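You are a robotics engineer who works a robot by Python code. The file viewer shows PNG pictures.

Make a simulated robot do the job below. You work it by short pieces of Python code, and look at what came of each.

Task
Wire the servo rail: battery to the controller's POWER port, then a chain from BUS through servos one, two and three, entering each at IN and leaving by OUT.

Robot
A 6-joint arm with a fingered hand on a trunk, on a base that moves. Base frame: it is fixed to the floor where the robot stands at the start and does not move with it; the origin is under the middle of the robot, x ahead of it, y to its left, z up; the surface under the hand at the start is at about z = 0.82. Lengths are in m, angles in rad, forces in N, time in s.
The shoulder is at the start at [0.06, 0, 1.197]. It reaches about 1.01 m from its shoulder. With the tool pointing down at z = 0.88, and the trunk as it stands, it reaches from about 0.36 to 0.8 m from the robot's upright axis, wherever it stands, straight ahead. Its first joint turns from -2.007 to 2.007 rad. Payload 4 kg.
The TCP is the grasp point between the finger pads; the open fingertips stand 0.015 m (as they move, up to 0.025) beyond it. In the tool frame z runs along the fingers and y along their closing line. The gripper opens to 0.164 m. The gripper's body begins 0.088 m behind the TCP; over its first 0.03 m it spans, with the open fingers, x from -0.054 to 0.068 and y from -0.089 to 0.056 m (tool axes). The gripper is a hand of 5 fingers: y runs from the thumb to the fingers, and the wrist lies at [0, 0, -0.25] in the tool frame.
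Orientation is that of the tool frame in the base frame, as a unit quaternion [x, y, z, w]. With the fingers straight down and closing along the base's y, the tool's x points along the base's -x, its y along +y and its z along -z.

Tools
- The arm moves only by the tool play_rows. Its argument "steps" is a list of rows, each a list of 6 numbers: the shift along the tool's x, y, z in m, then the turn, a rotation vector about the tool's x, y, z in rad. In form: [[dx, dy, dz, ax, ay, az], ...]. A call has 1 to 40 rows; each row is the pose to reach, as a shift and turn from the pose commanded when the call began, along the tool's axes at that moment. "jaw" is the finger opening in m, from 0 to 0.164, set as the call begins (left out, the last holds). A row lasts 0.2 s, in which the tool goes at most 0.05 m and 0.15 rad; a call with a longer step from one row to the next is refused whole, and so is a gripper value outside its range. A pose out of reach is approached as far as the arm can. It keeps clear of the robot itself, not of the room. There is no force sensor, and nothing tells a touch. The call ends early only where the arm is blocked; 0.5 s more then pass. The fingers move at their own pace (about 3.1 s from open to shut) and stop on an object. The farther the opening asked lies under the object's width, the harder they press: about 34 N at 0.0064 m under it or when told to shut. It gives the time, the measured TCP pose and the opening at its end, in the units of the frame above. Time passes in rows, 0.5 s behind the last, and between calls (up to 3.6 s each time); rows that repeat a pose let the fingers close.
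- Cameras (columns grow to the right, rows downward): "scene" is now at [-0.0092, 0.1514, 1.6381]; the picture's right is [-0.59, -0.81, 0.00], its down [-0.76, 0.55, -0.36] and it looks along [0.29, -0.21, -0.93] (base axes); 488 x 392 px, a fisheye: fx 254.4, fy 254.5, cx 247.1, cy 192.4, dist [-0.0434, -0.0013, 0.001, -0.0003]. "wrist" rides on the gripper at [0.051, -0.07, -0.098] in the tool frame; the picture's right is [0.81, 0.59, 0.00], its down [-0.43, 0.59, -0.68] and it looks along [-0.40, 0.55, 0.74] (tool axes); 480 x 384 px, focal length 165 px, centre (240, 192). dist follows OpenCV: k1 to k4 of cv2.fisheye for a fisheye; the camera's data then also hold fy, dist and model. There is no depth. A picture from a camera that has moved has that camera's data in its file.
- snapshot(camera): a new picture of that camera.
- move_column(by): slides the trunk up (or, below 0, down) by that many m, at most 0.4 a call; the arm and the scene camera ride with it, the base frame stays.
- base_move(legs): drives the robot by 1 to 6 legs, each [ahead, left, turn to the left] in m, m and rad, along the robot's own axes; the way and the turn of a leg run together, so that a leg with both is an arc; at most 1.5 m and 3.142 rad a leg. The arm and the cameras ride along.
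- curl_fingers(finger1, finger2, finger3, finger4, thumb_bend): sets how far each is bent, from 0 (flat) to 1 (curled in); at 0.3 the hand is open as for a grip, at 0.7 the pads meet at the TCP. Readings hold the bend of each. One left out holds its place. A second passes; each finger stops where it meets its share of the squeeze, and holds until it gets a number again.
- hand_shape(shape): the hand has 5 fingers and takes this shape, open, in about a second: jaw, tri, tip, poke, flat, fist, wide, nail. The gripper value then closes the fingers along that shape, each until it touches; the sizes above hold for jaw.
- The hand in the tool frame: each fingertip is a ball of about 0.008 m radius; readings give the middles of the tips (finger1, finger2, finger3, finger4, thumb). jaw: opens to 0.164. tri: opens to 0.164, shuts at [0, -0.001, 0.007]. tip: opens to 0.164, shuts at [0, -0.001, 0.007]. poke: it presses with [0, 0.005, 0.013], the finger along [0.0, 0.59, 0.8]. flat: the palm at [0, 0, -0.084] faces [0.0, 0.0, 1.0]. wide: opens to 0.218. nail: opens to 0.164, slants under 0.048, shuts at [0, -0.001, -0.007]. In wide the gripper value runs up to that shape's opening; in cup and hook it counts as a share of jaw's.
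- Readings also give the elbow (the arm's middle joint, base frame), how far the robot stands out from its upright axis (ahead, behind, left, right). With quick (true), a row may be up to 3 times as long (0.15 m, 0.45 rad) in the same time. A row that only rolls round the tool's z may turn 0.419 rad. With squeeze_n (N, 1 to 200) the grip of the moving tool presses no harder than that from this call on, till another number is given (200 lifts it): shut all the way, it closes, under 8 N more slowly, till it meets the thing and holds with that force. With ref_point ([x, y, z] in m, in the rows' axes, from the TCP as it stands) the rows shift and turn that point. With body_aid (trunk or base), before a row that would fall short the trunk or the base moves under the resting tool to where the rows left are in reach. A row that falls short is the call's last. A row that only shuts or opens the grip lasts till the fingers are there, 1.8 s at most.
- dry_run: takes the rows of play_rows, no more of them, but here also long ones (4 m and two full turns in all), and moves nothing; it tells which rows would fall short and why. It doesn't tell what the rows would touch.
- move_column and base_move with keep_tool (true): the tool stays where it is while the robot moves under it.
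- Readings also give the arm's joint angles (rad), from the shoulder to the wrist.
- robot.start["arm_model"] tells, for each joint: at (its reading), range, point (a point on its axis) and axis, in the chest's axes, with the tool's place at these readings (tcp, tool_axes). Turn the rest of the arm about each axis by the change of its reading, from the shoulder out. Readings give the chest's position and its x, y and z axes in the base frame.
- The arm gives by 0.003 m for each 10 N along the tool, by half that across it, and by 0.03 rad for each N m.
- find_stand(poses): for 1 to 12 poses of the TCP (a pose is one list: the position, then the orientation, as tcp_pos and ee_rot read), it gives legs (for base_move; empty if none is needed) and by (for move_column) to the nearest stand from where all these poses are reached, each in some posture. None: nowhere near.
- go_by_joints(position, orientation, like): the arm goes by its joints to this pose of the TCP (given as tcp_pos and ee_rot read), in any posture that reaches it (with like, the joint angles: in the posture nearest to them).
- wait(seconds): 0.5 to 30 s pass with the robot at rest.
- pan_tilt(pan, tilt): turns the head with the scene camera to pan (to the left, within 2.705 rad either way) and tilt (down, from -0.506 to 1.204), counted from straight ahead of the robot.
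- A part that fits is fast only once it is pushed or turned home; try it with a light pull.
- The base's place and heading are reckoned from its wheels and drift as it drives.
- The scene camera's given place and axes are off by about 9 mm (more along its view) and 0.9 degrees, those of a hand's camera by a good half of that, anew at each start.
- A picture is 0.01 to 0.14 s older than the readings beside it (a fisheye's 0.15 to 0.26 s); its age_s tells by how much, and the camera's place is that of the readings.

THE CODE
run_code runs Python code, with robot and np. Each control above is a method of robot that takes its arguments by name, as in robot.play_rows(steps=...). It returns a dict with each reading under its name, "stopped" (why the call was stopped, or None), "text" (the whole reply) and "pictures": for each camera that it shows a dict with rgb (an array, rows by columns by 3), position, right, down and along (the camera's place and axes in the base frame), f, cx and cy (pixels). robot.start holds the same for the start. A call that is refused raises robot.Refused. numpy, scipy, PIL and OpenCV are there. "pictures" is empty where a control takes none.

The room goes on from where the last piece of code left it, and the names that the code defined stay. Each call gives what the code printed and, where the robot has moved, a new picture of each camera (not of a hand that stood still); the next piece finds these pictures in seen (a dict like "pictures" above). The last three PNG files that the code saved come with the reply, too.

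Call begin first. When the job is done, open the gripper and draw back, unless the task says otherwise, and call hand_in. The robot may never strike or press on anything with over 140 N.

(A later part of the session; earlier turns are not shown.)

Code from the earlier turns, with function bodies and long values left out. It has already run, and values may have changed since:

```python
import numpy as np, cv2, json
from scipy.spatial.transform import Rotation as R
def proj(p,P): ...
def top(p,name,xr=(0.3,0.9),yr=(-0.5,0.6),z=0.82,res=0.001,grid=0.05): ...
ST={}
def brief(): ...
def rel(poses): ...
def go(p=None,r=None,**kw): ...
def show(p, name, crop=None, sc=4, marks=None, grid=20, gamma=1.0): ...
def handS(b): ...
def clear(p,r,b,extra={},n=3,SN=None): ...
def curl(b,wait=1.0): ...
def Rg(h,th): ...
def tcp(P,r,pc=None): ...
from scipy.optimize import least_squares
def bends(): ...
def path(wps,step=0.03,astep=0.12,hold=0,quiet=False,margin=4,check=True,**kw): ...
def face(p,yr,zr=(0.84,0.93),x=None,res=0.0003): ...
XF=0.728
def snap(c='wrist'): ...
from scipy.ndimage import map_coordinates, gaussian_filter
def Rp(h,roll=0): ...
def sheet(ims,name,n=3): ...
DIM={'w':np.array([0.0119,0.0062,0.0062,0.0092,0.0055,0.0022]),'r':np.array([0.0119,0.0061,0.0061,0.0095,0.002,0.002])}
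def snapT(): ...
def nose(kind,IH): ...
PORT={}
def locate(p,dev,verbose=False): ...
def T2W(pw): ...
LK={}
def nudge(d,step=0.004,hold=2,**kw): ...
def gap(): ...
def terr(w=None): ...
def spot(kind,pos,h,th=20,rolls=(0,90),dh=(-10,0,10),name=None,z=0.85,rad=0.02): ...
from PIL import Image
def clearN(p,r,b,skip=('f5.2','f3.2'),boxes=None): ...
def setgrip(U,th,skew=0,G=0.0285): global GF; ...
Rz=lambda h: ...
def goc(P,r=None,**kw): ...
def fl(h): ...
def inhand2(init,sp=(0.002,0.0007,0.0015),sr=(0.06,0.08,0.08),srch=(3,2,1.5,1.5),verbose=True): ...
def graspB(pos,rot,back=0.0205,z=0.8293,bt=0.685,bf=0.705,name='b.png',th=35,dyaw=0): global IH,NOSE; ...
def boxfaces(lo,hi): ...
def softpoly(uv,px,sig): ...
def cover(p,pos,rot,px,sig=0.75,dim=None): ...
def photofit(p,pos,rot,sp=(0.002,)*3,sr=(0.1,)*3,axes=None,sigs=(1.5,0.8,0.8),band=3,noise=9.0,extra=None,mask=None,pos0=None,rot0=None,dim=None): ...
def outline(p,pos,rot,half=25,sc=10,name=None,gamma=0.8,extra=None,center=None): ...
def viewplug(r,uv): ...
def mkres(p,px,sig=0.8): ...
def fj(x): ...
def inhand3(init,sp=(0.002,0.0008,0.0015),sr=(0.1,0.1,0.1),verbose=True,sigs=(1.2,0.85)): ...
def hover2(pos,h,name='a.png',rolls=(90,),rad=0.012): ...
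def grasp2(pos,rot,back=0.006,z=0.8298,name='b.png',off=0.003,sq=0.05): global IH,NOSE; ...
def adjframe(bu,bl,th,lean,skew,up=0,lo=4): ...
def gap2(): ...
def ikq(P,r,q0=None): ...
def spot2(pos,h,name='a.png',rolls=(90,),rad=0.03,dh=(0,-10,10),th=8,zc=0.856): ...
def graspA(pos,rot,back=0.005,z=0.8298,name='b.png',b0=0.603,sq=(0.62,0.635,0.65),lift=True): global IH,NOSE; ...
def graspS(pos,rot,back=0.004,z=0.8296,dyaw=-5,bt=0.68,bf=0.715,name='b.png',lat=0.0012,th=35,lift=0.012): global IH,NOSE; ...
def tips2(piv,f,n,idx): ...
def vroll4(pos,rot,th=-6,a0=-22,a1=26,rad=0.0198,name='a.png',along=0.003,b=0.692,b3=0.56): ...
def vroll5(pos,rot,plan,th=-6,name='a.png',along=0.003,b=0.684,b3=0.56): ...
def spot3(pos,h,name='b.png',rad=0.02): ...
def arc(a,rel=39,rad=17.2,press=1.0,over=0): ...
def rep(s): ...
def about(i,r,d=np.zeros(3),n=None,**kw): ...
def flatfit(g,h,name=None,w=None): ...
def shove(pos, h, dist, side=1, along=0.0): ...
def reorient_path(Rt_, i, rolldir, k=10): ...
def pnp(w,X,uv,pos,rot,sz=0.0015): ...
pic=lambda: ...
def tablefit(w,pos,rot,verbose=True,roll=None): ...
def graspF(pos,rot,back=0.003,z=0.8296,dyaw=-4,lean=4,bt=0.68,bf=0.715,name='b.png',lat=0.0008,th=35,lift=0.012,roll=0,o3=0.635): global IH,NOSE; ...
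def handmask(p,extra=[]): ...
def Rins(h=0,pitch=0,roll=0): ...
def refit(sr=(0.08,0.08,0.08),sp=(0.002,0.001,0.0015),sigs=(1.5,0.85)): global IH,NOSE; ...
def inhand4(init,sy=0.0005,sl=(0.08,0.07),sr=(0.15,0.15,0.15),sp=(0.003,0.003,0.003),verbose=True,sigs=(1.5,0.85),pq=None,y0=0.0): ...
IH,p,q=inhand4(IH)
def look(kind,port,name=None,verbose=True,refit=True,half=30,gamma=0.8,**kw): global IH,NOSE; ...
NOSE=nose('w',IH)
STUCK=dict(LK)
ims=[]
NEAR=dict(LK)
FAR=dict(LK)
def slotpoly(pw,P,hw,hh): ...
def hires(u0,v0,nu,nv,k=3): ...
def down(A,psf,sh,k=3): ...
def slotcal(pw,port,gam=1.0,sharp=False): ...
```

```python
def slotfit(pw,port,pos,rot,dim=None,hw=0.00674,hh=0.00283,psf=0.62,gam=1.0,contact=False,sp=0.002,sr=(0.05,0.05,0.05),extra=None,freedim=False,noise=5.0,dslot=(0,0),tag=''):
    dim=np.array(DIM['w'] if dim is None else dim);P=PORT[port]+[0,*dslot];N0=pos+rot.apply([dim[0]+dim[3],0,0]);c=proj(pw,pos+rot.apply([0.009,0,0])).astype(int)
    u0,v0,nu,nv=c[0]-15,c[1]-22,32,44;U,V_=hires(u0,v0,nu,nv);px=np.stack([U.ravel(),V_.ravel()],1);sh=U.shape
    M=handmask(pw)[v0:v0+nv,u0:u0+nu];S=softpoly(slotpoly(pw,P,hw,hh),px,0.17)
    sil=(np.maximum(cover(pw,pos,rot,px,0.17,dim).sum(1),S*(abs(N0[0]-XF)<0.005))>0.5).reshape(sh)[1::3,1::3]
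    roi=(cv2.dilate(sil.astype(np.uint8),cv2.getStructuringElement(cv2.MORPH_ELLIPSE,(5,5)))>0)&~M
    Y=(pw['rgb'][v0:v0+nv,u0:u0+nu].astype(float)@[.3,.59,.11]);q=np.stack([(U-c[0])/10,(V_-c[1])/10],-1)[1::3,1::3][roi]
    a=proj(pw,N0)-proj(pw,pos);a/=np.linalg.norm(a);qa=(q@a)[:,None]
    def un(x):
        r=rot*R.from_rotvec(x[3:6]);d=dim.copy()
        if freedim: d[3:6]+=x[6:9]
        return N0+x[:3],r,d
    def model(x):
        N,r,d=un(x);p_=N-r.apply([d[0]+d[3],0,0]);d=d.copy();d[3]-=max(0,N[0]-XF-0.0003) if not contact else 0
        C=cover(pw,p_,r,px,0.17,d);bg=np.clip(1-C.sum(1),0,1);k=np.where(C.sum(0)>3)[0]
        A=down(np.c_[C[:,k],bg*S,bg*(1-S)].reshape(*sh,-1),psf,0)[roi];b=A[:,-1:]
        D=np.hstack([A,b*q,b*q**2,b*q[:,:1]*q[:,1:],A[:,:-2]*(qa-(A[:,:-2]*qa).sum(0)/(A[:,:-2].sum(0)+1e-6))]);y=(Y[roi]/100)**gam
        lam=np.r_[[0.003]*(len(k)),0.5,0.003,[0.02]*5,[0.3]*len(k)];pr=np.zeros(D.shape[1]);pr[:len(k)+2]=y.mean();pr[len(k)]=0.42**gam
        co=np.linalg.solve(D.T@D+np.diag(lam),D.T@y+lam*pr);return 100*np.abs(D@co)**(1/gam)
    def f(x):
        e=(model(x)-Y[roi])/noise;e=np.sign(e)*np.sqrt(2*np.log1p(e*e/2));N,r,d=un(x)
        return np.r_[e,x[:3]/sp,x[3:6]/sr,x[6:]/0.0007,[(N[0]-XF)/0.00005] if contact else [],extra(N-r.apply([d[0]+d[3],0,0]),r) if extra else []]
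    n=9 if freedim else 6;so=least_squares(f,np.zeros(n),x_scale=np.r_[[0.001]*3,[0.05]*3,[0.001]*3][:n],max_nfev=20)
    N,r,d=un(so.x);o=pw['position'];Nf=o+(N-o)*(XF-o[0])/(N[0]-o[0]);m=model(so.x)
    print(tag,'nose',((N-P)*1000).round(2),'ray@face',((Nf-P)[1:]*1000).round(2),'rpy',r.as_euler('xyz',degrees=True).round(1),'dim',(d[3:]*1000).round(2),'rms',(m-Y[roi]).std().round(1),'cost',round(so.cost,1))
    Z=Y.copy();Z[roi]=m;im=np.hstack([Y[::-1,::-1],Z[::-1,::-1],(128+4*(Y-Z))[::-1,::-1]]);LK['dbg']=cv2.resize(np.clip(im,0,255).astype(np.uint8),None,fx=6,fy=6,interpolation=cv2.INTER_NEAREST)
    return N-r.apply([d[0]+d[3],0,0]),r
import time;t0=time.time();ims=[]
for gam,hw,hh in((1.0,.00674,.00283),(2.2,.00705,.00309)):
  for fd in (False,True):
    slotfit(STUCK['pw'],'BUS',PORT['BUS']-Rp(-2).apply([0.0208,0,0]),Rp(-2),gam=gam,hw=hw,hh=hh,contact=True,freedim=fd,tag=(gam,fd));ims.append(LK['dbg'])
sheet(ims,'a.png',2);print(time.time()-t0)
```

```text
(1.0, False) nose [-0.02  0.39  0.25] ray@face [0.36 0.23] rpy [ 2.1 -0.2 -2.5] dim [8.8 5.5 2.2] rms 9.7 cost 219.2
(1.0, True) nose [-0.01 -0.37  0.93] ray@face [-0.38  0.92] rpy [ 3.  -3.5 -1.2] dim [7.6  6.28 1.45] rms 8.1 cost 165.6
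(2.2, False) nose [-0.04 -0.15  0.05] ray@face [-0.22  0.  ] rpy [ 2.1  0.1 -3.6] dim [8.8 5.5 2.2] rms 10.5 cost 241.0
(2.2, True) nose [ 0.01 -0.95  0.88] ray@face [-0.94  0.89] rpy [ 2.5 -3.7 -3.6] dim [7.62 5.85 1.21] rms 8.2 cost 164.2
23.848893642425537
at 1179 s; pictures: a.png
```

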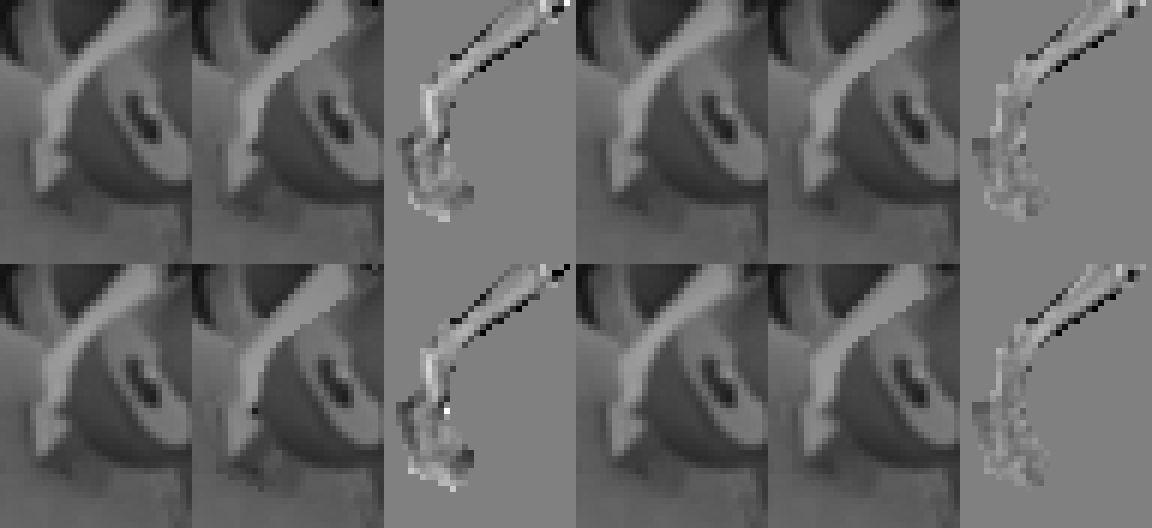

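```python
_hm=handmask
def handmask2(p):
    m=_hm(p).astype(np.uint8);return cv2.dilate(m,cv2.getStructuringElement(cv2.MORPH_ELLIPSE,(3,3)))>0
handmask=handmask2;ims=[]
for nm,K in (('far',FAR),('near',NEAR),('stuck',STUCK)):
  N=PORT['BUS']+K['e']
  if nm=='stuck': N=PORT['BUS']
  for fd in (False,True):
    slotfit(K['pw'],'BUS',N-Rp(-2).apply([0.0208,0,0]),Rp(-2),contact=nm=='stuck',freedim=fd,tag=(nm,fd),sp=0.001);ims.append(LK['dbg'])
slotfit(K['pw'],'BUS',N+[0.001,0,0]-Rp(-2).apply([0.0208,0,0]),Rp(-2),tag='free');ims.append(LK['dbg'])
handmask=_hm
sheet(ims,'a.png',2)
```

```text
('far', False) nose [-10.53   0.25   0.64] ray@face [-17.77 -10.22] rpy [ 1.8 -0.9 -0.4] dim [8.8 5.5 2.2] rms 5.4 cost 95.4
('far', True) nose [-9.49 -2.07  0.2 ] ray@face [-18.38  -9.5 ] rpy [ 2.  -2.9 -1.5] dim [8.57 6.03 1.62] rms 4.5 cost 72.8
('near', False) nose [-1.53  0.28  1.23] ray@face [-2.34 -0.36] rpy [ 3.1 -1.1 -0.8] dim [8.8 5.5 2.2] rms 5.6 cost 118.5
('near', True) nose [-0.86 -1.58  1.02] ray@face [-3.06  0.13] rpy [ 3.3 -2.8 -2.5] dim [8.68 6.13 1.66] rms 4.7 cost 90.6
('stuck', False) nose [-0.01  0.33  0.23] ray@face [0.31 0.21] rpy [ 0.7  0.2 -1.8] dim [8.8 5.5 2.2] rms 5.7 cost 94.3
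('stuck', True) nose [-0.01 -0.3   0.86] ray@face [-0.32  0.85] rpy [ 2.4 -2.6 -1.8] dim [7.89 6.11 1.49] rms 4.8 cost 72.9
free nose [ 0.63 -0.15 -0.06] ray@face [0.95 0.61] rpy [ 0.5 -0.5 -0.5] dim [8.8 5.5 2.2] rms 5.7 cost 96.4
at 1179 s; pictures: a.png
```

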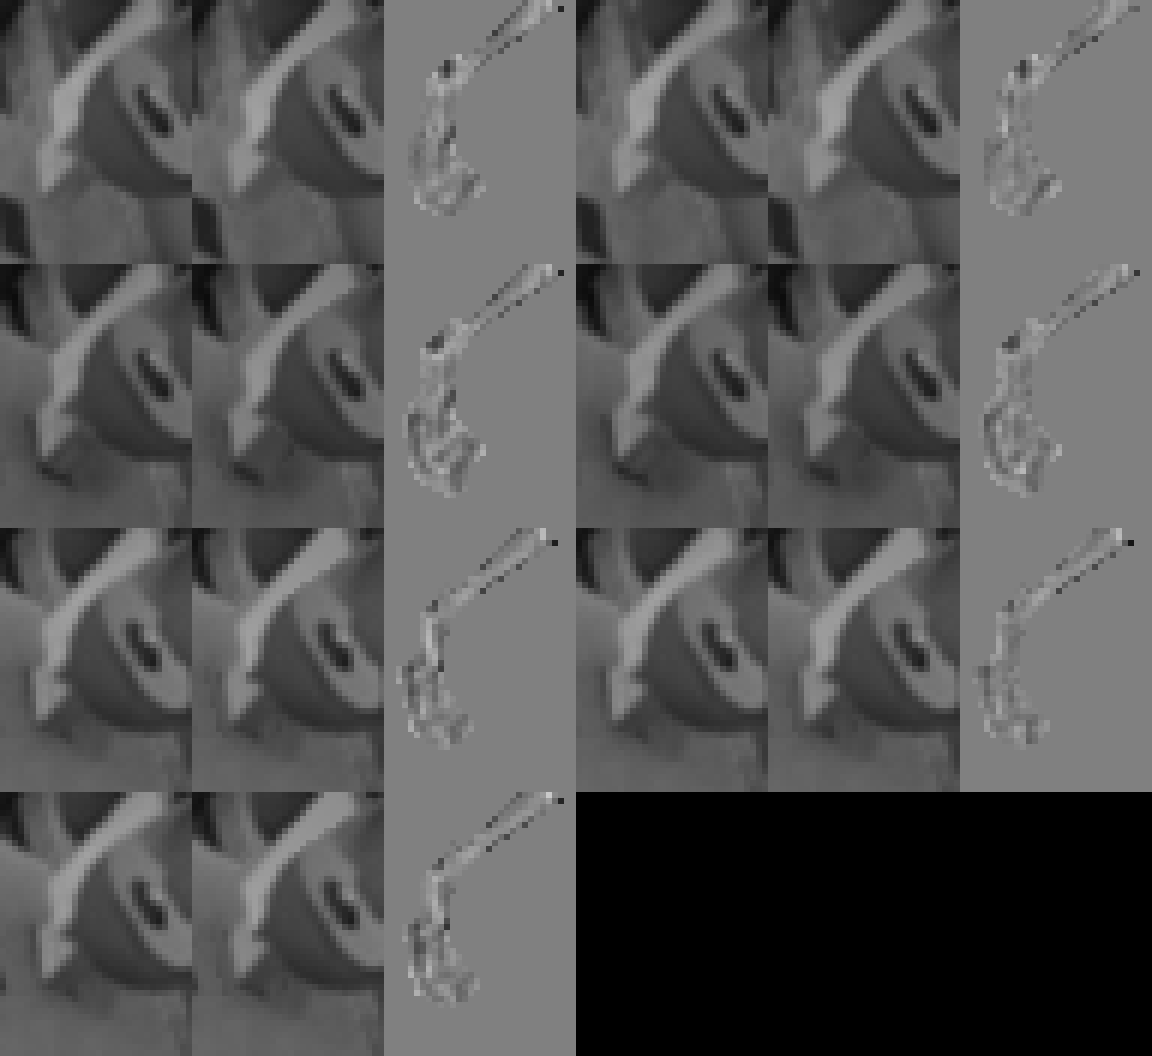

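```python
def look2(port,tag='',half=20):
    global handmask
    e=look('w',port,verbose=False,half=half);pos=LK['tp']+LK['tr'].apply(IH[0]);rot=LK['tr']*IH[1];t=LK['q']['tips'];mid=LK['tp']+LK['tr'].apply((t[2]+t[4])/2)
    handmask=handmask2
    try: a,b=slotfit(LK['pw'],port,pos,rot,sp=0.001,extra=lambda p_,r_:[(r_.inv().apply(mid-p_)[1]+0.0007)/0.0004],tag='  ** '+str(tag))
    finally: handmask=_hm
    LK['e2']=a+b.apply([0.0208,0,0])-PORT[port];LK['r2']=b;return LK['e2']
def wiggle(seq,dx=0.0,step=0.002,astep=0.05):
    # seq of (dy,dz mm, roll,pitch,yaw deg) about the nose
    N=ST['cp']+ST['cR'].apply(NOSE);r0=ST['cR'];w=[]
    for i,(dy,dz,a,b,c) in enumerate(seq):
        r=R.from_euler('xyz',[a,b,c],degrees=True)*r0;w.append((tcp(N+[dx*(i+1)/len(seq),dy*1e-3,dz*1e-3],r,NOSE),r))
    path(w,step=step,astep=astep,hold=2,quiet=True,margin=0,check=False)
print(clearN(ST['cp']+[0.012,0,0],ST['cR'],bends()))
ims=[]
wiggle([(0,0,-1,1,1)],dx=0.006);look2('BUS');ims.append(LK['im'])
e=LK['e2'];nudge([-0.0012-e[0],-e[1],-e[2]]);look2('BUS');ims.append(LK['im']);print(clearN(ST['cp']+[0.004,0,0],ST['cR'],bends()))
sheet(ims,'a.png',2)
```

```text
[(np.float64(5.8), 'ctl', 'f1.2'), (np.float64(20.1), 'wall', 'f1.2'), (np.float64(37.0), 'rail', 'f5.1'), (np.float64(42.2), 'bat', 'f1.2')]
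in hand: tips in plug [-3.8 -0.1  3.8] line [3.8 3.8] rpy [17.2  9.4  5.8] nose [24.6 -3.  -8.6] rms 9.8 cost 165.9 sd [0.7 0.4 0.8] gap 23.4
  nose-port mm [-3.33 -1.5   0.32] ray@face [-7.3 -3.2] rpy [ 0.7 -1.  -1.1] | tool vs cmd [-1.9 -1.2 -0.3] tips [-11.9  14.6  11.7  -0.2  -4.7   5.5]
  **  nose [-3.54 -0.5   0.82] ray@face [-6.6  -2.87] rpy [ 2.5 -0.9 -1. ] dim [8.8 5.5 2.2] rms 6.3 cost 132.2
in hand: tips in plug [-3.8 -0.   3.8] line [2.8 3.4] rpy [17.6 10.1  5. ] nose [24.5 -3.3 -9. ] rms 7.9 cost 125.8 sd [0.8 0.4 0.9] gap 23.4
  nose-port mm [-1.14 -0.87 -0.38] ray@face [-2.9 -1.6] rpy [ 1.2 -0.5 -2. ] | tool vs cmd [-2.  -0.6  0. ] tips [-11.9  14.6  11.7  -0.2  -4.7   5.5]
  **  nose [-1.31  0.5   0.22] ray@face [-1.76 -1.15] rpy [ 2.4 -0.6 -0.8] dim [8.8 5.5 2.2] rms 5.1 cost 94.2
[(np.float64(2.7), 'ctl', 'f1.2'), (np.float64(20.2), 'wall', 'f1.2'), (np.float64(36.7), 'rail', 'f5.1'), (np.float64(39.1), 'bat', 'f1.2')]
at 1181 s; pictures: scene, wrist, a.png
```

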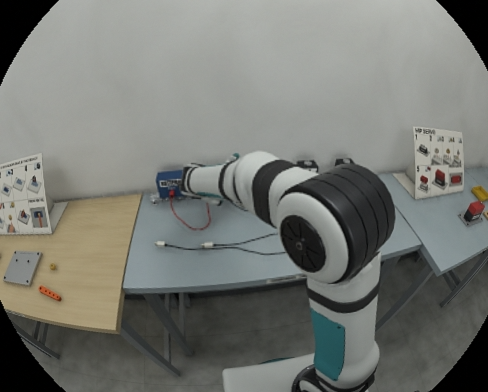

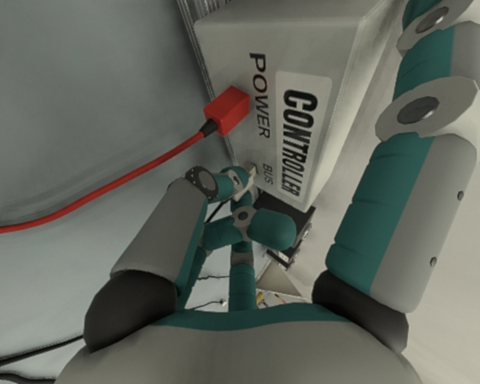

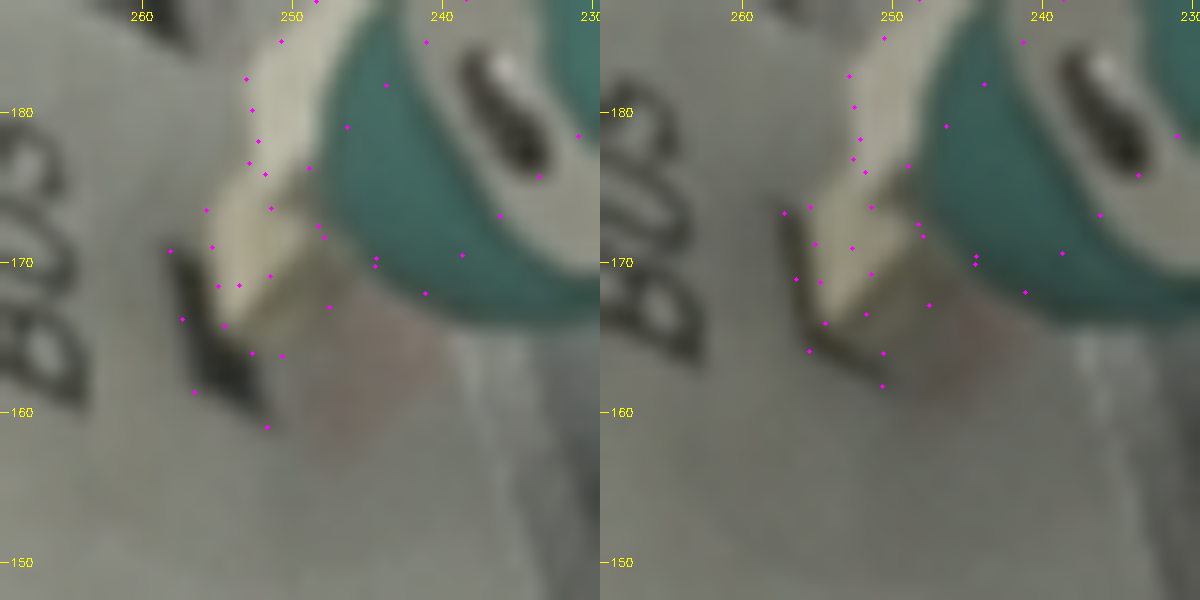

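```python
ims=[]
nudge([0.0016,-0.0004,0.0]);look2('BUS');ims.append(LK['im'])
nudge([0.0013,0,0]);look2('BUS');ims.append(LK['im'])
wiggle([(0,0,-2,-2,0),(0,0,2,0,0),(0,0,-1,-1,0)],dx=0.0008);look2('BUS');ims.append(LK['im'])
wiggle([(1.2,0,0,0,0),(0,1.2,0,0,0),(-1.2,0,0,0,0),(0,-1.0,0,0,0),(0,0,0,0,0)],dx=0.0008);look2('BUS');ims.append(LK['im'])
sheet(ims,'a.png',2)
```

```text
in hand: tips in plug [-3.8  0.   3.9] line [2.6 4.4] rpy [16.4  9.2  4.4] nose [24.7 -3.7 -8.7] rms 8.5 cost 142.9 sd [0.8 0.4 0.9] gap 23.4
  nose-port mm [ 0.31 -1.27 -0.15] ray@face [-0.7  0.2] rpy [ 0.1 -1.6 -2.3] | tool vs cmd [-2.2 -0.3 -0.1] tips [-11.9  14.6  11.7  -0.2  -4.7   5.5]
  **  nose [-0.05 -0.41  0.17] ray@face [-0.5   0.11] rpy [ 0.4 -0.9 -1.9] dim [8.8 5.5 2.2] rms 5.7 cost 92.0
in hand: tips in plug [-3.5 -0.   3.9] line [1.6 4.6] rpy [16.   8.   2.9] nose [24.6 -4.3 -8.2] rms 9.2 cost 155.8 sd [0.9 0.5 0.9] gap 23.4
  nose-port mm [ 0.79 -1.64 -0.46] ray@face [-0.3  0.4] rpy [-0.  -3.1 -3.5] | tool vs cmd [-2.8 -0.3 -1. ] tips [-11.9  14.6  11.7  -0.2  -4.7   5.5]
  **  nose [ 0.49 -0.83 -0.17] ray@face [0.03 0.35] rpy [ 0.9 -2.3 -2.7] dim [8.8 5.5 2.2] rms 5.3 cost 88.1
in hand: tips in plug [-2.6  0.1  4. ] line [2.2 3.9] rpy [17.  10.   4.4] nose [23.4 -3.8 -9. ] rms 8.8 cost 142.8 sd [0.8 0.4 0.9] gap 23.4
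  nose-port mm [ 0.73 -1.12 -0.08] ray@face [0.2 0.6] rpy [-0.2 -2.  -2.6] | tool vs cmd [-2.7 -0.   0.4] tips [-11.9  14.6  11.7  -0.2  -4.7   5.5]
  **  nose [ 1.   -0.79 -0.07] ray@face [0.96 0.92] rpy [ 0.9 -1.1 -2.4] dim [8.8 5.5 2.2] rms 5.6 cost 80.9
in hand: tips in plug [-2.7  0.2  4.1] line [2.2 4.3] rpy [16.4  8.7  3.8] nose [23.7 -4.1 -8.5] rms 8.6 cost 144.3 sd [0.8 0.5 0.9] gap 23.4
  nose-port mm [ 0.79 -1.47 -0.06] ray@face [-0.1  0.7] rpy [-0.7 -3.5 -2.7] | tool vs cmd [-3.6 -0.2 -0.1] tips [-11.9  14.6  11.7  -0.2  -4.7   5.5]
  **  nose [ 1.23 -1.31  0.02] ray@face [0.83 1.22] rpy [-0.8 -3.3 -2.9] dim [8.8 5.5 2.2] rms 6.6 cost 110.8
at 1185 s; pictures: scene, wrist, a.png
```

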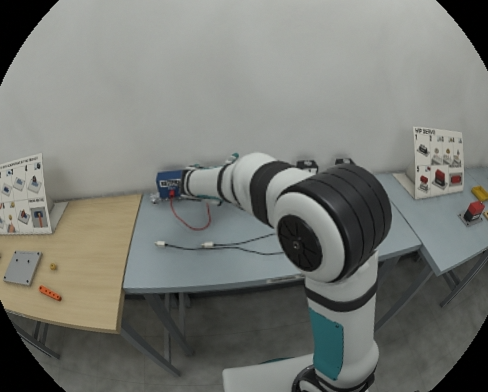

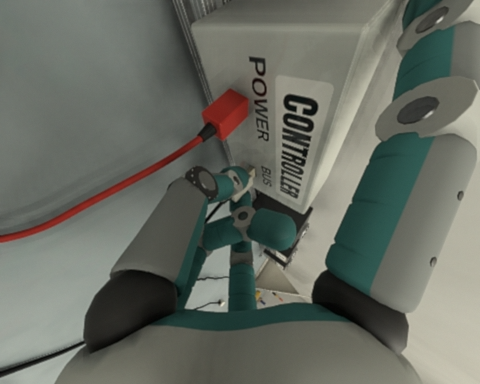

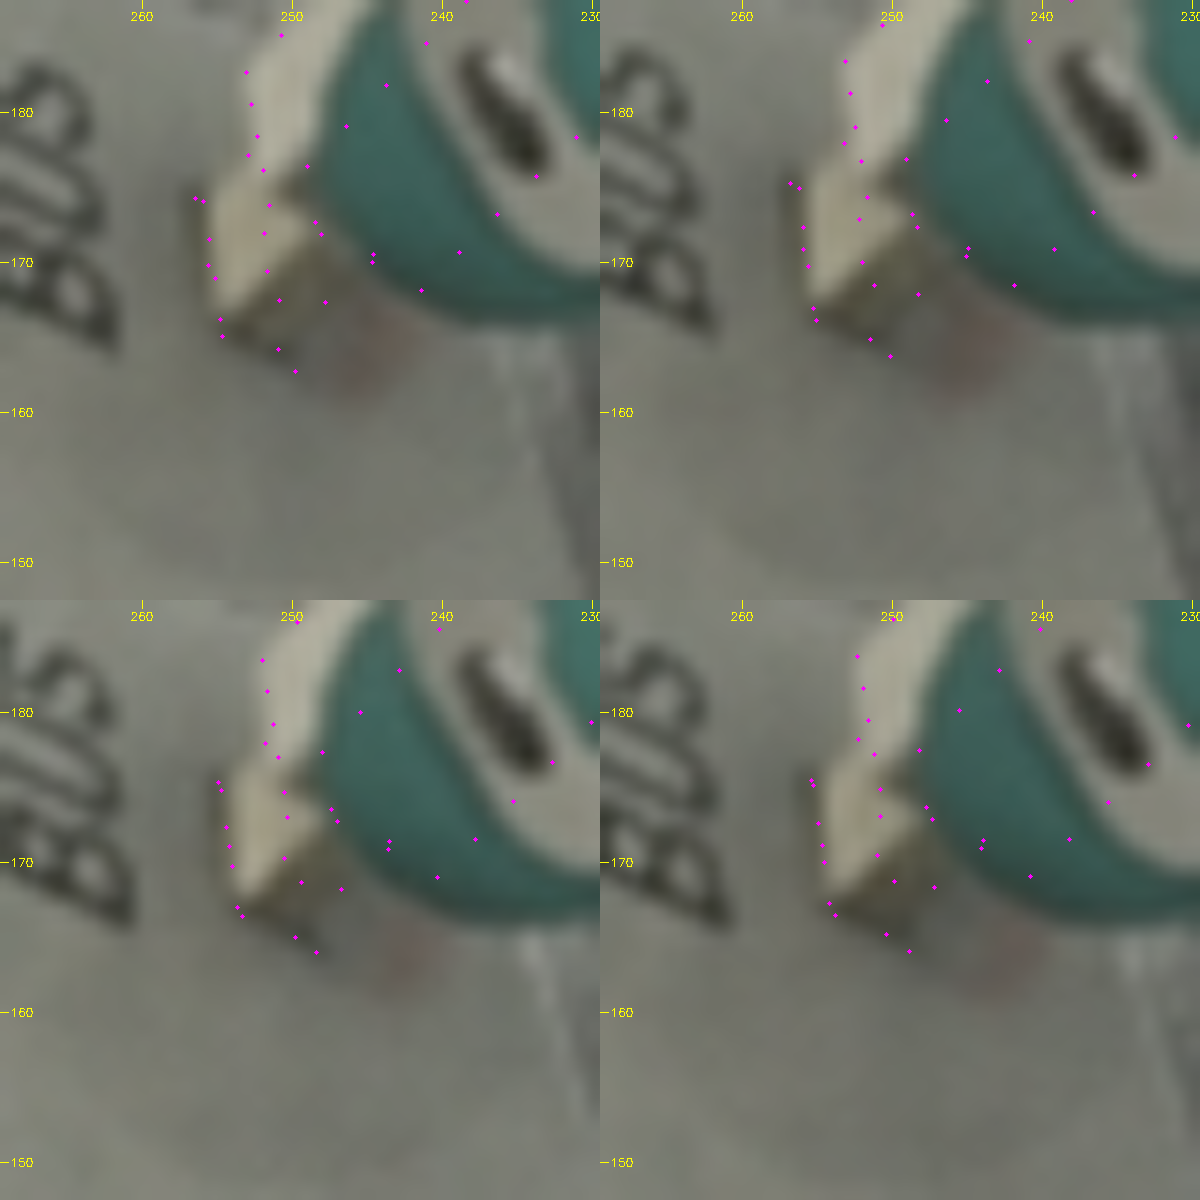

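```python
def pivot(seq,d=(0,0,0),pt=None,step=0.002,astep=0.04,margin=0):
    t=np.array(ST['r']['fingertips']);pt=(t[2]+t[4])/2 if pt is None else pt
    N=ST['cp']+ST['cR'].apply(pt);r0=ST['cR'];w=[]
    for i,e in enumerate(seq):
        r=R.from_euler('xyz',e,degrees=True)*r0;w.append((tcp(N+np.array(d)*(i+1)/len(seq),r,pt),r))
    path(w,step=step,astep=astep,hold=2,quiet=True,margin=margin)
ims=[]
pivot([(0,-8,0)],d=(0,-0.0008,0.0008));look2('BUS');ims.append(LK['im']);print(clearN(ST['cp'],ST['cR'],bends())[:2])
wiggle([(0,0,-3,0,0)],dx=0.0);look2('BUS');ims.append(LK['im']);print(clearN(ST['cp'],ST['cR'],bends())[:2])
sheet(ims,'a.png',2);brief()
```

```text
in hand: tips in plug [ 2.8  4.5 -8.3] line [-10.7  -7.8] rpy [  1.   35.7 -12.3] nose [17.9 -3.7 -5.8] rms 15.9 cost 592.2 sd [0.8 0.5 0.5] gap 26.6
  nose-port mm [-4.11 -0.45  4.03] ray@face [-7.3  0.7] rpy [ -9.5  11.3 -23.5] | tool vs cmd [-2.4 -0.1 -0.5] tips [ -8.1   6.1   8.8   0.1 -19.2   8.4]
  **  nose [-7.99  3.71  6.71] ray@face [-9.88  0.28] rpy [-19.7  14.  -29.8] dim [8.8 5.5 2.2] rms 15.2 cost 535.2
[(np.float64(10.8), 'ctl', 'f1.2'), (np.float64(29.7), 'rail', 'f5.1')]
in hand: tips in plug [-6.4 -0.5  1. ] line [-27.6   1.8] rpy [ 14.9  32.2 -17.2] nose [ 21.5 -11.5 -16.2] rms 14.6 cost 308.5 sd [0.7 0.3 0.8] gap 24.6
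  nose-port mm [  2.19 -11.76  -1.32] ray@face [-8.   0.3] rpy [  3.6   5.8 -27.2] | tool vs cmd [-1.6 -0.3 -0.4] tips [-13.3  12.9  12.5  -0.5  -5.7   2.8]
  **  nose [  1.43 -10.94  -1.47] ray@face [-8.47 -0.43] rpy [ 15.4   6.8 -26.9] dim [8.8 5.5 2.2] rms 12.3 cost 222.4
[(np.float64(6.1), 'ctl', 'f1.2'), (np.float64(30.0), 'wall', 'f1.2')]
t 1188.2 p [0.7047 0.1545 0.8781] err [-0.0008  0.0002  0.0002] rerr [-0.0025  0.0002 -0.0031] w 0.1015 stop None J [-0.48, 0.314, 0.0, 1.869, -1.421, 0.712, 2.791]
at 1188 s; pictures: scene, wrist, a.png
```

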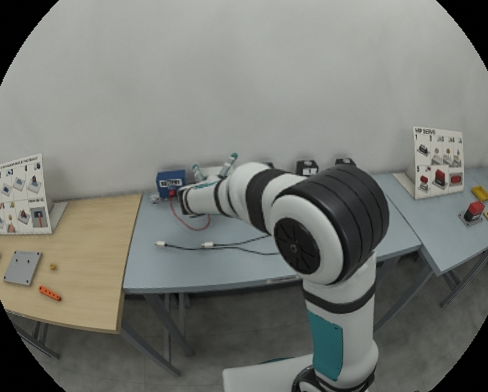

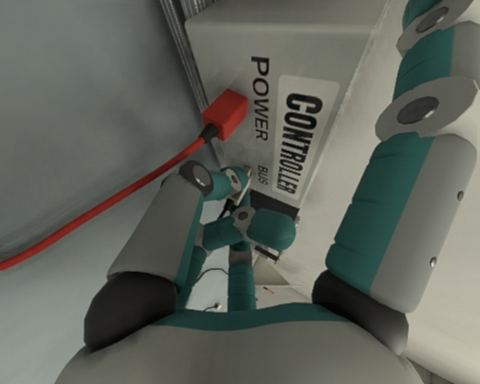

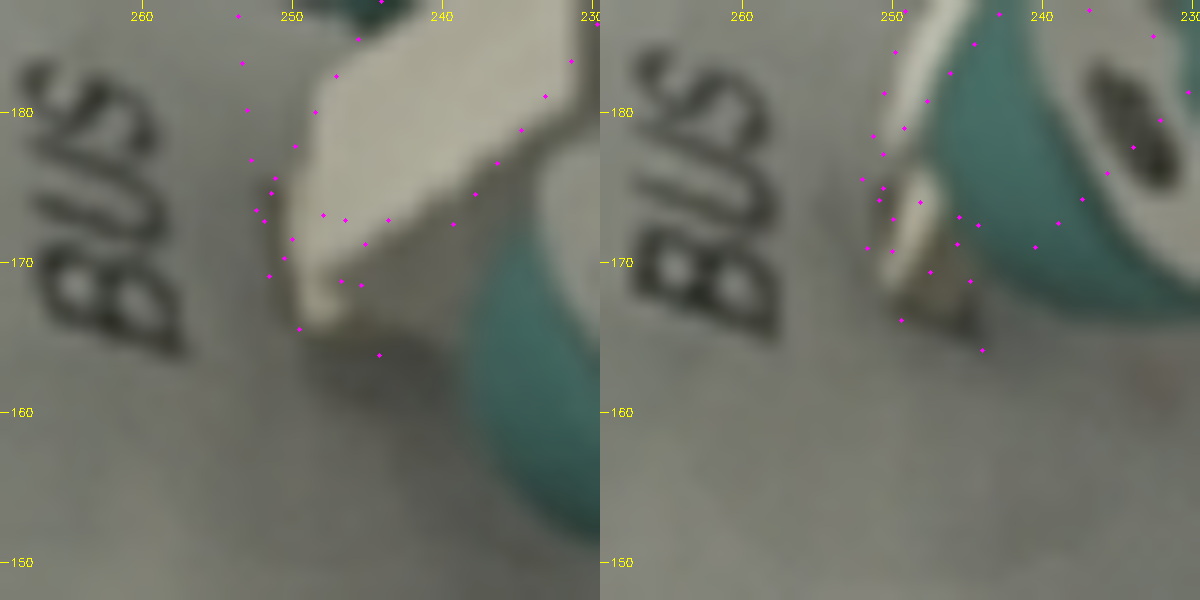

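```python
p,q=snapT();print(ST['r']['bend'],gap(),bends())
show(p,'a.png',(200,130,290,230),9,grid=10,gamma=0.8);show(p,'b.png',(100,60,340,300),4,gamma=0.8)
pw=locate(p,'ctl',True);tp_,tr=T2W(pw)
print([((tp_+tr.apply(t)-PORT['BUS'])*1000).round(1) for t in q['tips']])
S,N=handS(bends());C=tr.apply(S[:,:3])+tp_
print([(n,(c*1000).round(0)) for n,c in zip(N,C) if n.startswith('f5')])
```

```text
[0.01, 0.02, 0.62, 1.0, 0.67] 24.6 [np.float64(0.005), np.float64(0.015), np.float64(0.65), np.float64(1.0), np.float64(0.72)]
loc [0.93, 0.9, 0.91, 0.97, 0.97, 0.98, 0.0, 0.0] shift [ 0.3344  0.1301 -0.3566] res 0.6
[array([33.6, 91.4, 68.4]), array([ 11.7, -36.6, 110.2]), array([-21.8, -12.2,   0.7]), array([-49.6,  25.5,  50.1]), array([-22.3,  12.2,   4. ])]
[('f5.0', array([628., 220., 901.])), ('f5.0', array([636., 217., 896.])), ('f5.0', array([644., 214., 891.])), ('f5.0', array([653., 211., 886.])), ('f5.0', array([661., 208., 881.])), ('f5.0', array([669., 204., 875.])), ('f5.1', array([669., 204., 875.])), ('f5.1', array([673., 200., 875.])), ('f5.1', array([677., 195., 874.])), ('f5.1', array([681., 191., 873.])), ('f5.1', array([686., 186., 873.])), ('f5.1', array([690., 181., 872.])), ('f5.2', array([690., 181., 872.])), ('f5.2', array([693., 177., 872.])), ('f5.2', array([696., 172., 872.])), ('f5.2', array([700., 167., 872.])), ('f5.2', array([703., 162., 873.])), ('f5.2', array([706., 157., 873.]))]
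at 1188 s; pictures: a.png, b.png
```

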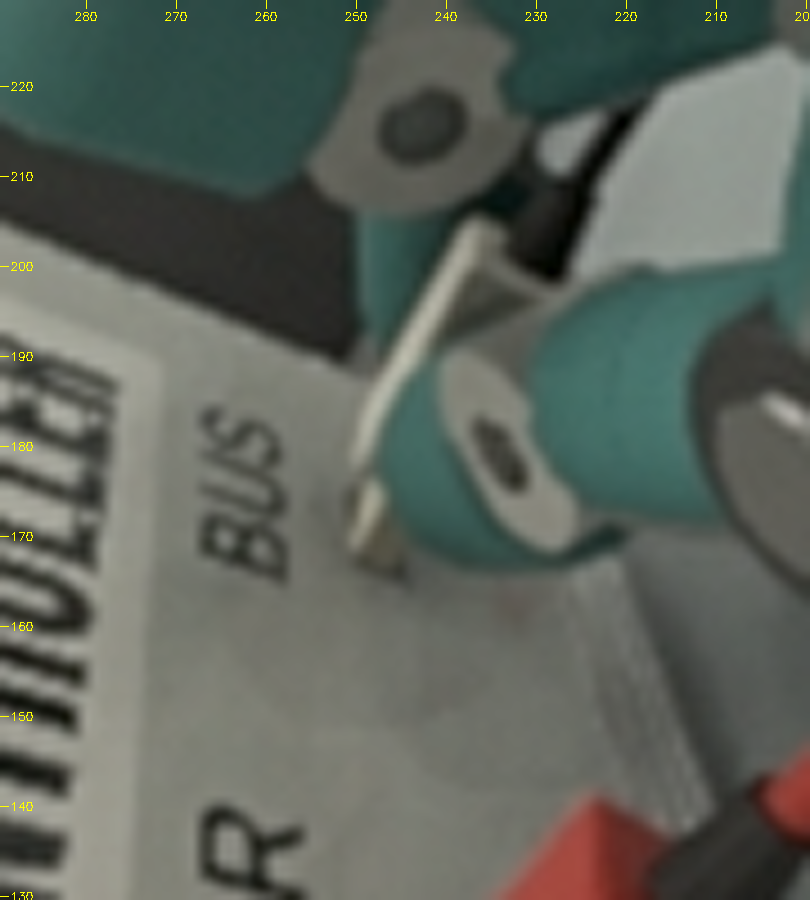

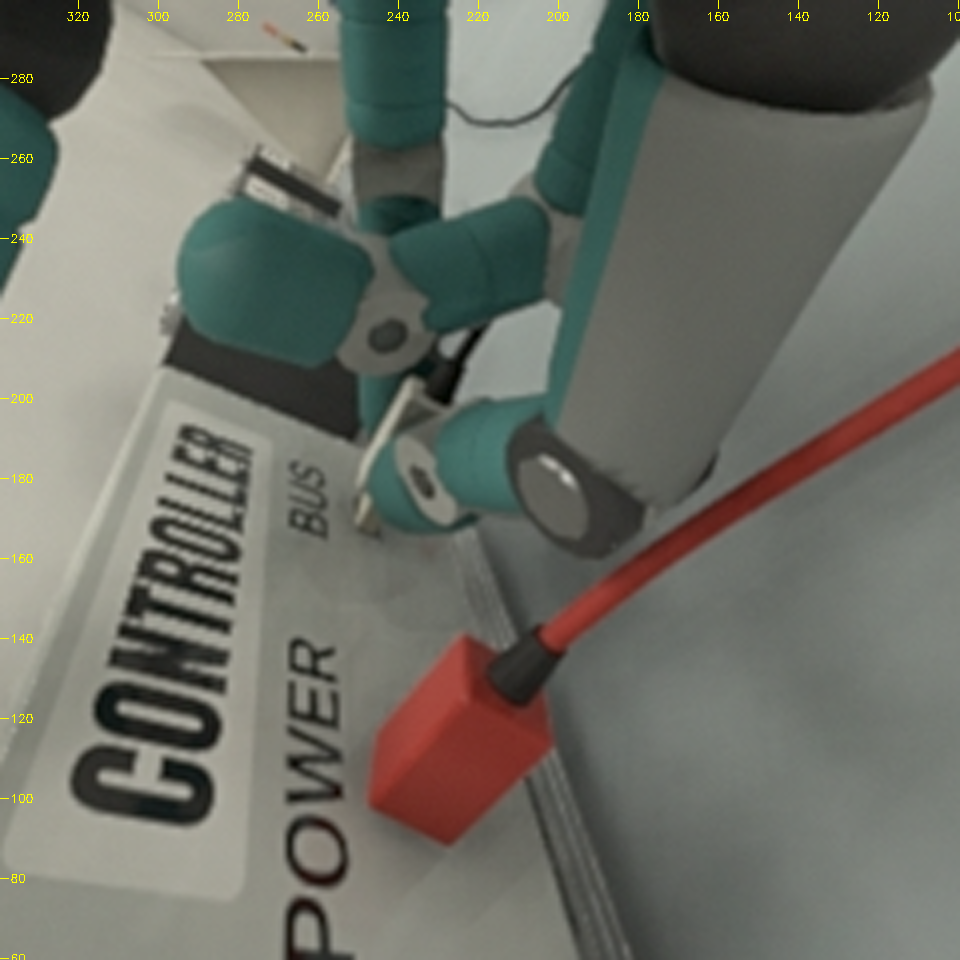

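```python
ims=[];t=q['tips'];mid=tp_+tr.apply((t[2]+t[4])/2)
handmask=handmask2
for e in [(12,0,0),(22,0,0),(15,5,-5)]:
    r_=R.from_euler('xyz',e,degrees=True)
    a,b=slotfit(pw,'BUS',PORT['BUS']+[0.001,0,0]-r_.apply([0.0208,0,0]),r_,sp=0.0015,sr=(0.15,0.15,0.15),extra=lambda p_,r_:[(r_.inv().apply(mid-p_)[1])/0.001],tag=e)
    print(b.inv().apply(mid-a)*1000)
    ims.append(outline(pw,a,b,25,8))
handmask=_hm
sheet(ims,'a.png',3)
```

```text
(12, 0, 0) nose [ 0.63 -0.17  0.17] ray@face [0.84 0.62] rpy [10.6  3.1  1.5] dim [8.8 5.5 2.2] rms 4.9 cost 55.4
[-2.016   0.9421  0.8127]
(22, 0, 0) nose [ 0.43 -0.24  0.17] ray@face [0.44 0.47] rpy [10.   3.5  0.8] dim [8.8 5.5 2.2] rms 3.7 cost 37.8
[-1.8251  0.6913  0.7194]
(15, 5, -5) nose [ 0.56 -0.32  0.15] ray@face [0.58 0.56] rpy [9.1 3.6 1.3] dim [8.8 5.5 2.2] rms 4.7 cost 58.9
[-1.9576  0.9398  0.646 ]
at 1188 s; pictures: a.png
```

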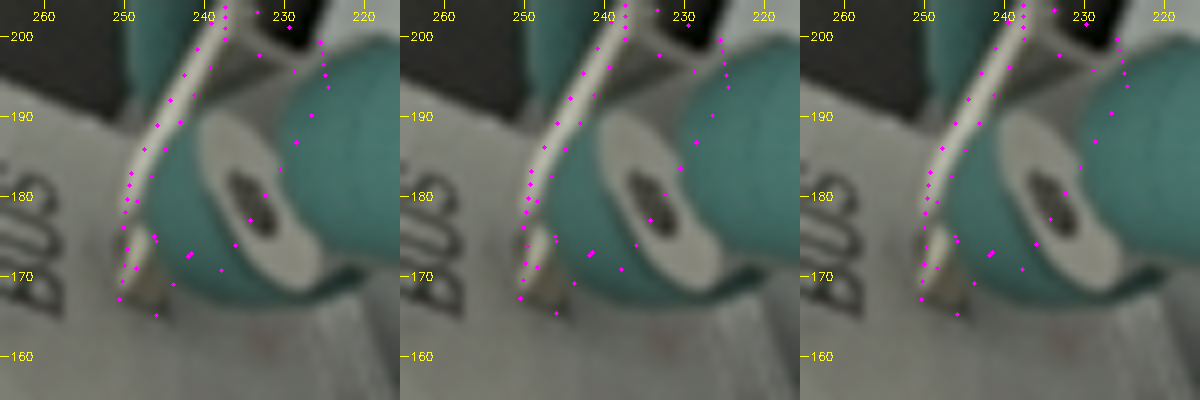

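```python
IH=(tr.inv().apply(a-tp_),tr.inv()*b)
nudge([-0.006,0,0.0005],step=0.002);IH,p,q=inhand4(IH,sr=(0.05,0.05,0.05));NOSE=nose('w',IH);ims=[outline(q,*IH,25,10)]
nudge([-0.012,-0.012,0.003],step=0.004);IH,p,q=inhand4(IH,sr=(0.05,0.05,0.05));NOSE=nose('w',IH);ims.append(outline(q,*IH,25,10))
sheet(ims,'a.png',2);print(ST['r']['bend'],gap())
for port in ('2OUT','2IN','BUS'):
  for ro in (-6,0,6):
    r=Rins(0,0,ro);p_=tcp(PORT[port]+[0.003,0,0],r,NOSE);print(port,ro,clearN(p_,r,bends())[:3],robot.dry_run(steps=rel([(p_,r)]))['text'][:60])
```

```text
in hand: tips in plug [-1.1 -0.1  1.5] line [-5. -6.] rpy [36.4 22.4 10.5] nose [18.5 -0.7 -9.8] rms 10.8 cost 141.2 sd [0.8 0.3 1. ] gap 25.7
in hand: tips in plug [-1.   0.   1.5] line [-5.2 -6.1] rpy [36.4 22.5 10.3] nose [18.4 -0.9 -9.9] rms 10.6 cost 123.6 sd [0.8 0.3 1.2] gap 25.7
[0.01, 0.02, 0.62, 1.0, 0.67] 25.7
2OUT -6 [(np.float64(1.4), 'ctl', 'f1.1'), (np.float64(17.6), 'table', 'f5.0'), (np.float64(24.7), 's2', 'f5.1')] every row is in reach
fingertips at the last pose, as now be
2OUT 0 [(np.float64(6.0), 'ctl', 'f1.1'), (np.float64(23.5), 'table', 'f5.0'), (np.float64(24.7), 's2', 'f5.1')] every row is in reach
fingertips at the last pose, as now be
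2OUT 6 [(np.float64(12.1), 'ctl', 'f1.2'), (np.float64(24.7), 's2', 'f5.1'), (np.float64(28.0), 'rail', 'f5.1')] every row is in reach
fingertips at the last pose, as now be
2IN -6 [(np.float64(-30.6), 'ctl', 'f1.2'), (np.float64(17.7), 'table', 'f5.0'), (np.float64(25.7), 'rail', 'f5.1')] every row is in reach
fingertips at the last pose, as now be
2IN 0 [(np.float64(-19.9), 'ctl', 'f1.2'), (np.float64(23.5), 'table', 'f5.0'), (np.float64(26.7), 'rail', 'f5.1')] every row is in reach
fingertips at the last pose, as now be
2IN 6 [(np.float64(-9.0), 'ctl', 'f1.2'), (np.float64(28.0), 'rail', 'f5.1'), (np.float64(28.2), 's2', 'f5.1')] every row is in reach
fingertips at the last pose, as now be
BUS -6 [(np.float64(-1.6), 'ctl', 'f1.1'), (np.float64(14.2), 'bat', 'f1.1'), (np.float64(20.3), 'table', 'f5.0')] every row is in reach
fingertips at the last pose, as now be
BUS 0 [(np.float64(-6.4), 'ctl', 'f1.1'), (np.float64(18.9), 'bat', 'f1.1'), (np.float64(26.1), 'table', 'f5.0')] every row is in reach
fingertips at the last pose, as now be
BUS 6 [(np.float64(-6.5), 'ctl', 'f1.2'), (np.float64(25.2), 'bat', 'f1.2'), (np.float64(29.1), 'rail', 'f5.1')] every row is in reach
fingertips at the last pose, as now be
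at 1191 s; pictures: scene, wrist, a.png
```

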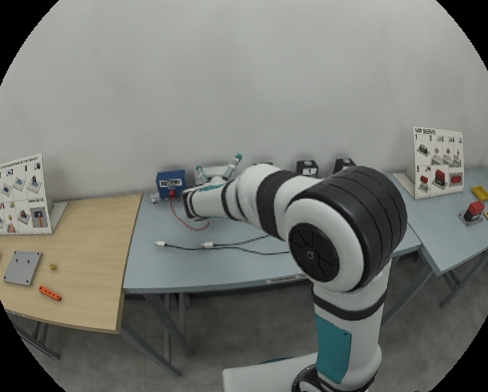

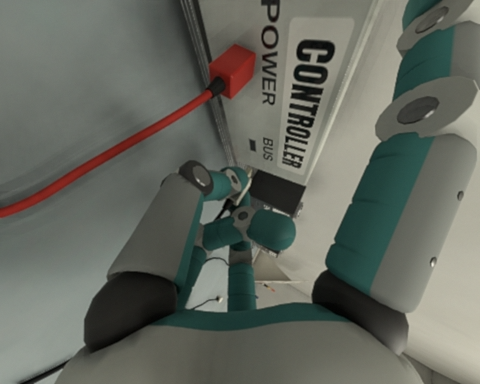

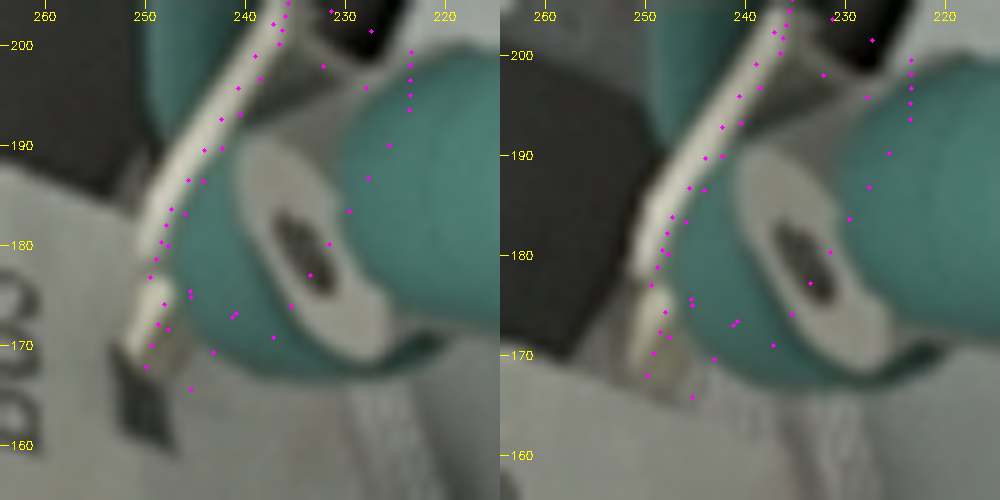

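```python
IHs=(IH[0],Rg(0,35).inv()*R.from_euler('xyz',[32,20,10],degrees=True));IH=IHs
c=np.array([0.60,0.105,0.829])
for ro,pi in [(10,8),(14,8),(18,8),(14,12)]:
    r=Rins(25,pi,ro);p_=tcp(c,r,IH[0]);print(ro,pi,clearN(p_,r,bends())[:2],clear(p_,r,bends(),n=1),robot.dry_run(steps=rel([(p_,r)]))['text'][:60])
s=snap('scene');top(s,'a.png',xr=(0.38,0.8),yr=(-0.5,0.45))
```

```text
10 8 [(np.float64(3.8), 'table', 'f5.1'), (np.float64(65.6), 'ctl', 'f2.2')] [(np.float64(3.8), 'table', 'f5.1')] every row is in reach
fingertips at the last pose, as now be
14 8 [(np.float64(6.2), 'table', 'f5.1'), (np.float64(65.0), 'ctl', 'f2.2')] [(np.float64(5.6), 'table', 'f3.2')] every row is in reach
fingertips at the last pose, as now be
18 8 [(np.float64(8.6), 'table', 'f5.1'), (np.float64(64.9), 's2', 'f2.2')] [(np.float64(4.7), 'table', 'f3.2')] every row is in reach
fingertips at the last pose, as now be
14 12 [(np.float64(7.3), 'table', 'f5.1'), (np.float64(57.8), 'ctl', 'f2.2')] [(np.float64(5.8), 'table', 'f3.2')] every row is in reach
fingertips at the last pose, as now be
at 1191 s; pictures: scene, wrist, a.png
```

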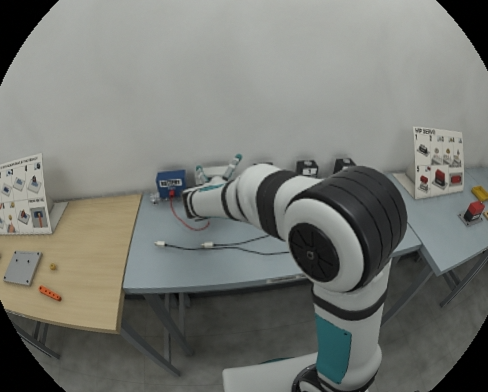

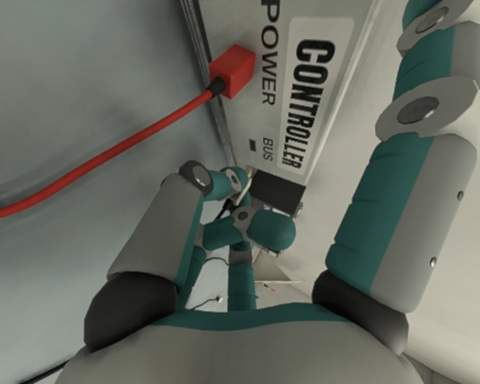

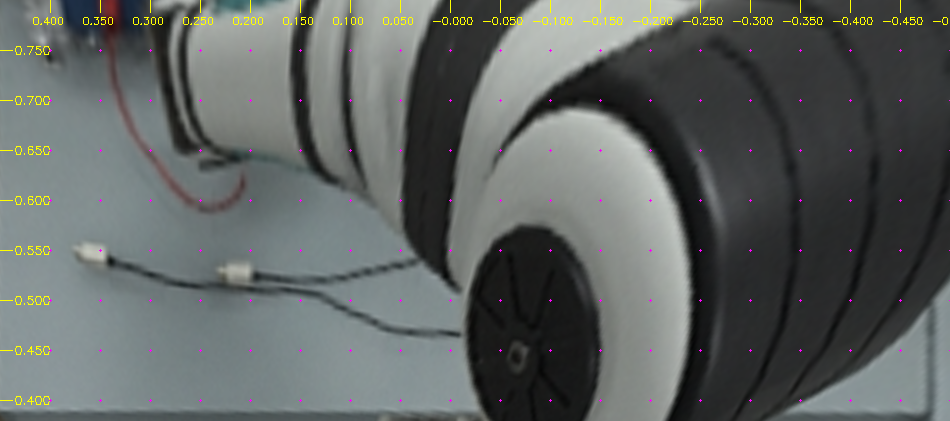

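```python
c=np.array([0.622,0.11,0.8285]);r=Rins(35,6,10)
go(tcp([0.64,0.115,0.868],r,IH[0]),r,step=0.008,astep=0.06,quiet=True,margin=2)
go(tcp(c+[0,0,0.01],r,IH[0]),r,step=0.008,hold=2,quiet=True,margin=2);e=terr();print(e)
go(tcp(c-e,r,IH[0]),r,step=0.003,hold=2,quiet=True,margin=0)
ims=[show(snap(),None,(205,145,275,215),6,grid=10)]
curl([None,None,0.6,None,0.62],0.7);ims.append(show(snap(),None,(205,145,275,215),6,grid=10))
nudge([0,0,0.02],margin=-2);ims.append(show(snap(),None,(205,145,275,215),6,grid=10))
sheet(ims,'a.png',3)
pos,rot=spot('w',c,35,name='b.png')
```

```text
Traceback (most recent call last):
  File "code175", line 2, in <module>
    go(tcp([0.64,0.115,0.868],r,IH[0]),r,step=0.008,astep=0.06,quiet=True,margin=2)
    ~~^^^^^^^^^^^^^^^^^^^^^^^^^^^^^^^^^^^^^^^^^^^^^^^^^^^^^^^^^^^^^^^^^^^^^^^^^^^^^
  File "code4", line 48, in go
    return path([(ST['cp'] if p is None else p,ST['cR'] if r is None else r)],**kw)
  File "code23", line 9, in path
    if 'every row is in reach' not in t: raise RuntimeError(t)
                                         ^^^^^^^^^^^^^^^^^^^^^
RuntimeError: would fall short: row 5 (row 5: joint 6 at its end (1 is at the shoulder); short by 0.006 m and 0.052 rad; another posture of the arm reaches the last pose; with body_aid the robot looks for a place from which the rows are in reach)
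fingertips at the last pose, as now bent (base frame): [[0.672, 0.279, 0.93], [0.764, 0.188, 0.974], [0.72, 0.169, 0.867], [0.674, 0.173, 0.918], [0.699, 0.183, 0.871]]
at 1191 s; pictures: scene, wrist
```

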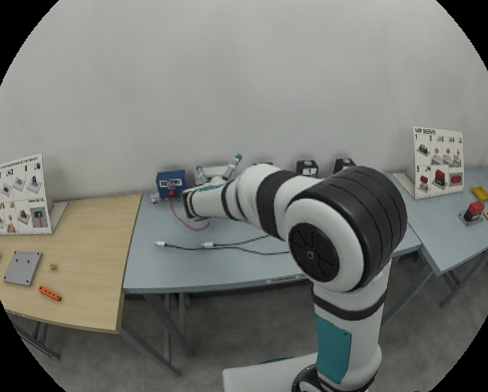

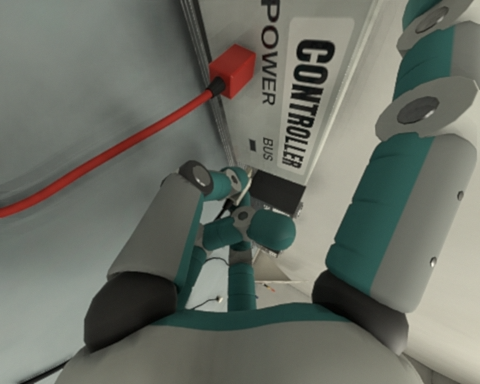

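```python
c=np.array([0.622,0.11,0.8285]);r=Rins(22,8,10)
go(tcp([0.64,0.115,0.862],r,IH[0]),r,step=0.008,astep=0.06,quiet=True,margin=2)
go(tcp(c+[0,0,0.01],r,IH[0]),r,step=0.008,hold=2,quiet=True,margin=2);e=terr();print(e)
go(tcp(c-e,r,IH[0]),r,step=0.003,hold=2,quiet=True,margin=0)
ims=[show(snap(),None,(205,145,275,215),6,grid=10)]
curl([None,None,0.6,None,0.62],0.7);ims.append(show(snap(),None,(205,145,275,215),6,grid=10))
nudge([0,0,0.02],margin=-2);ims.append(show(snap(),None,(205,145,275,215),6,grid=10))
sheet(ims,'a.png',3)
pos,rot=spot('w',c,25,name='b.png')
```

```text
[-0.0002 -0.0007 -0.0006]
plug [0.6197 0.1233 0.8263] rpy [ 0.6 -0.2 24.9] score 0.5
at 1202 s; pictures: scene, wrist, a.png, b.png
```

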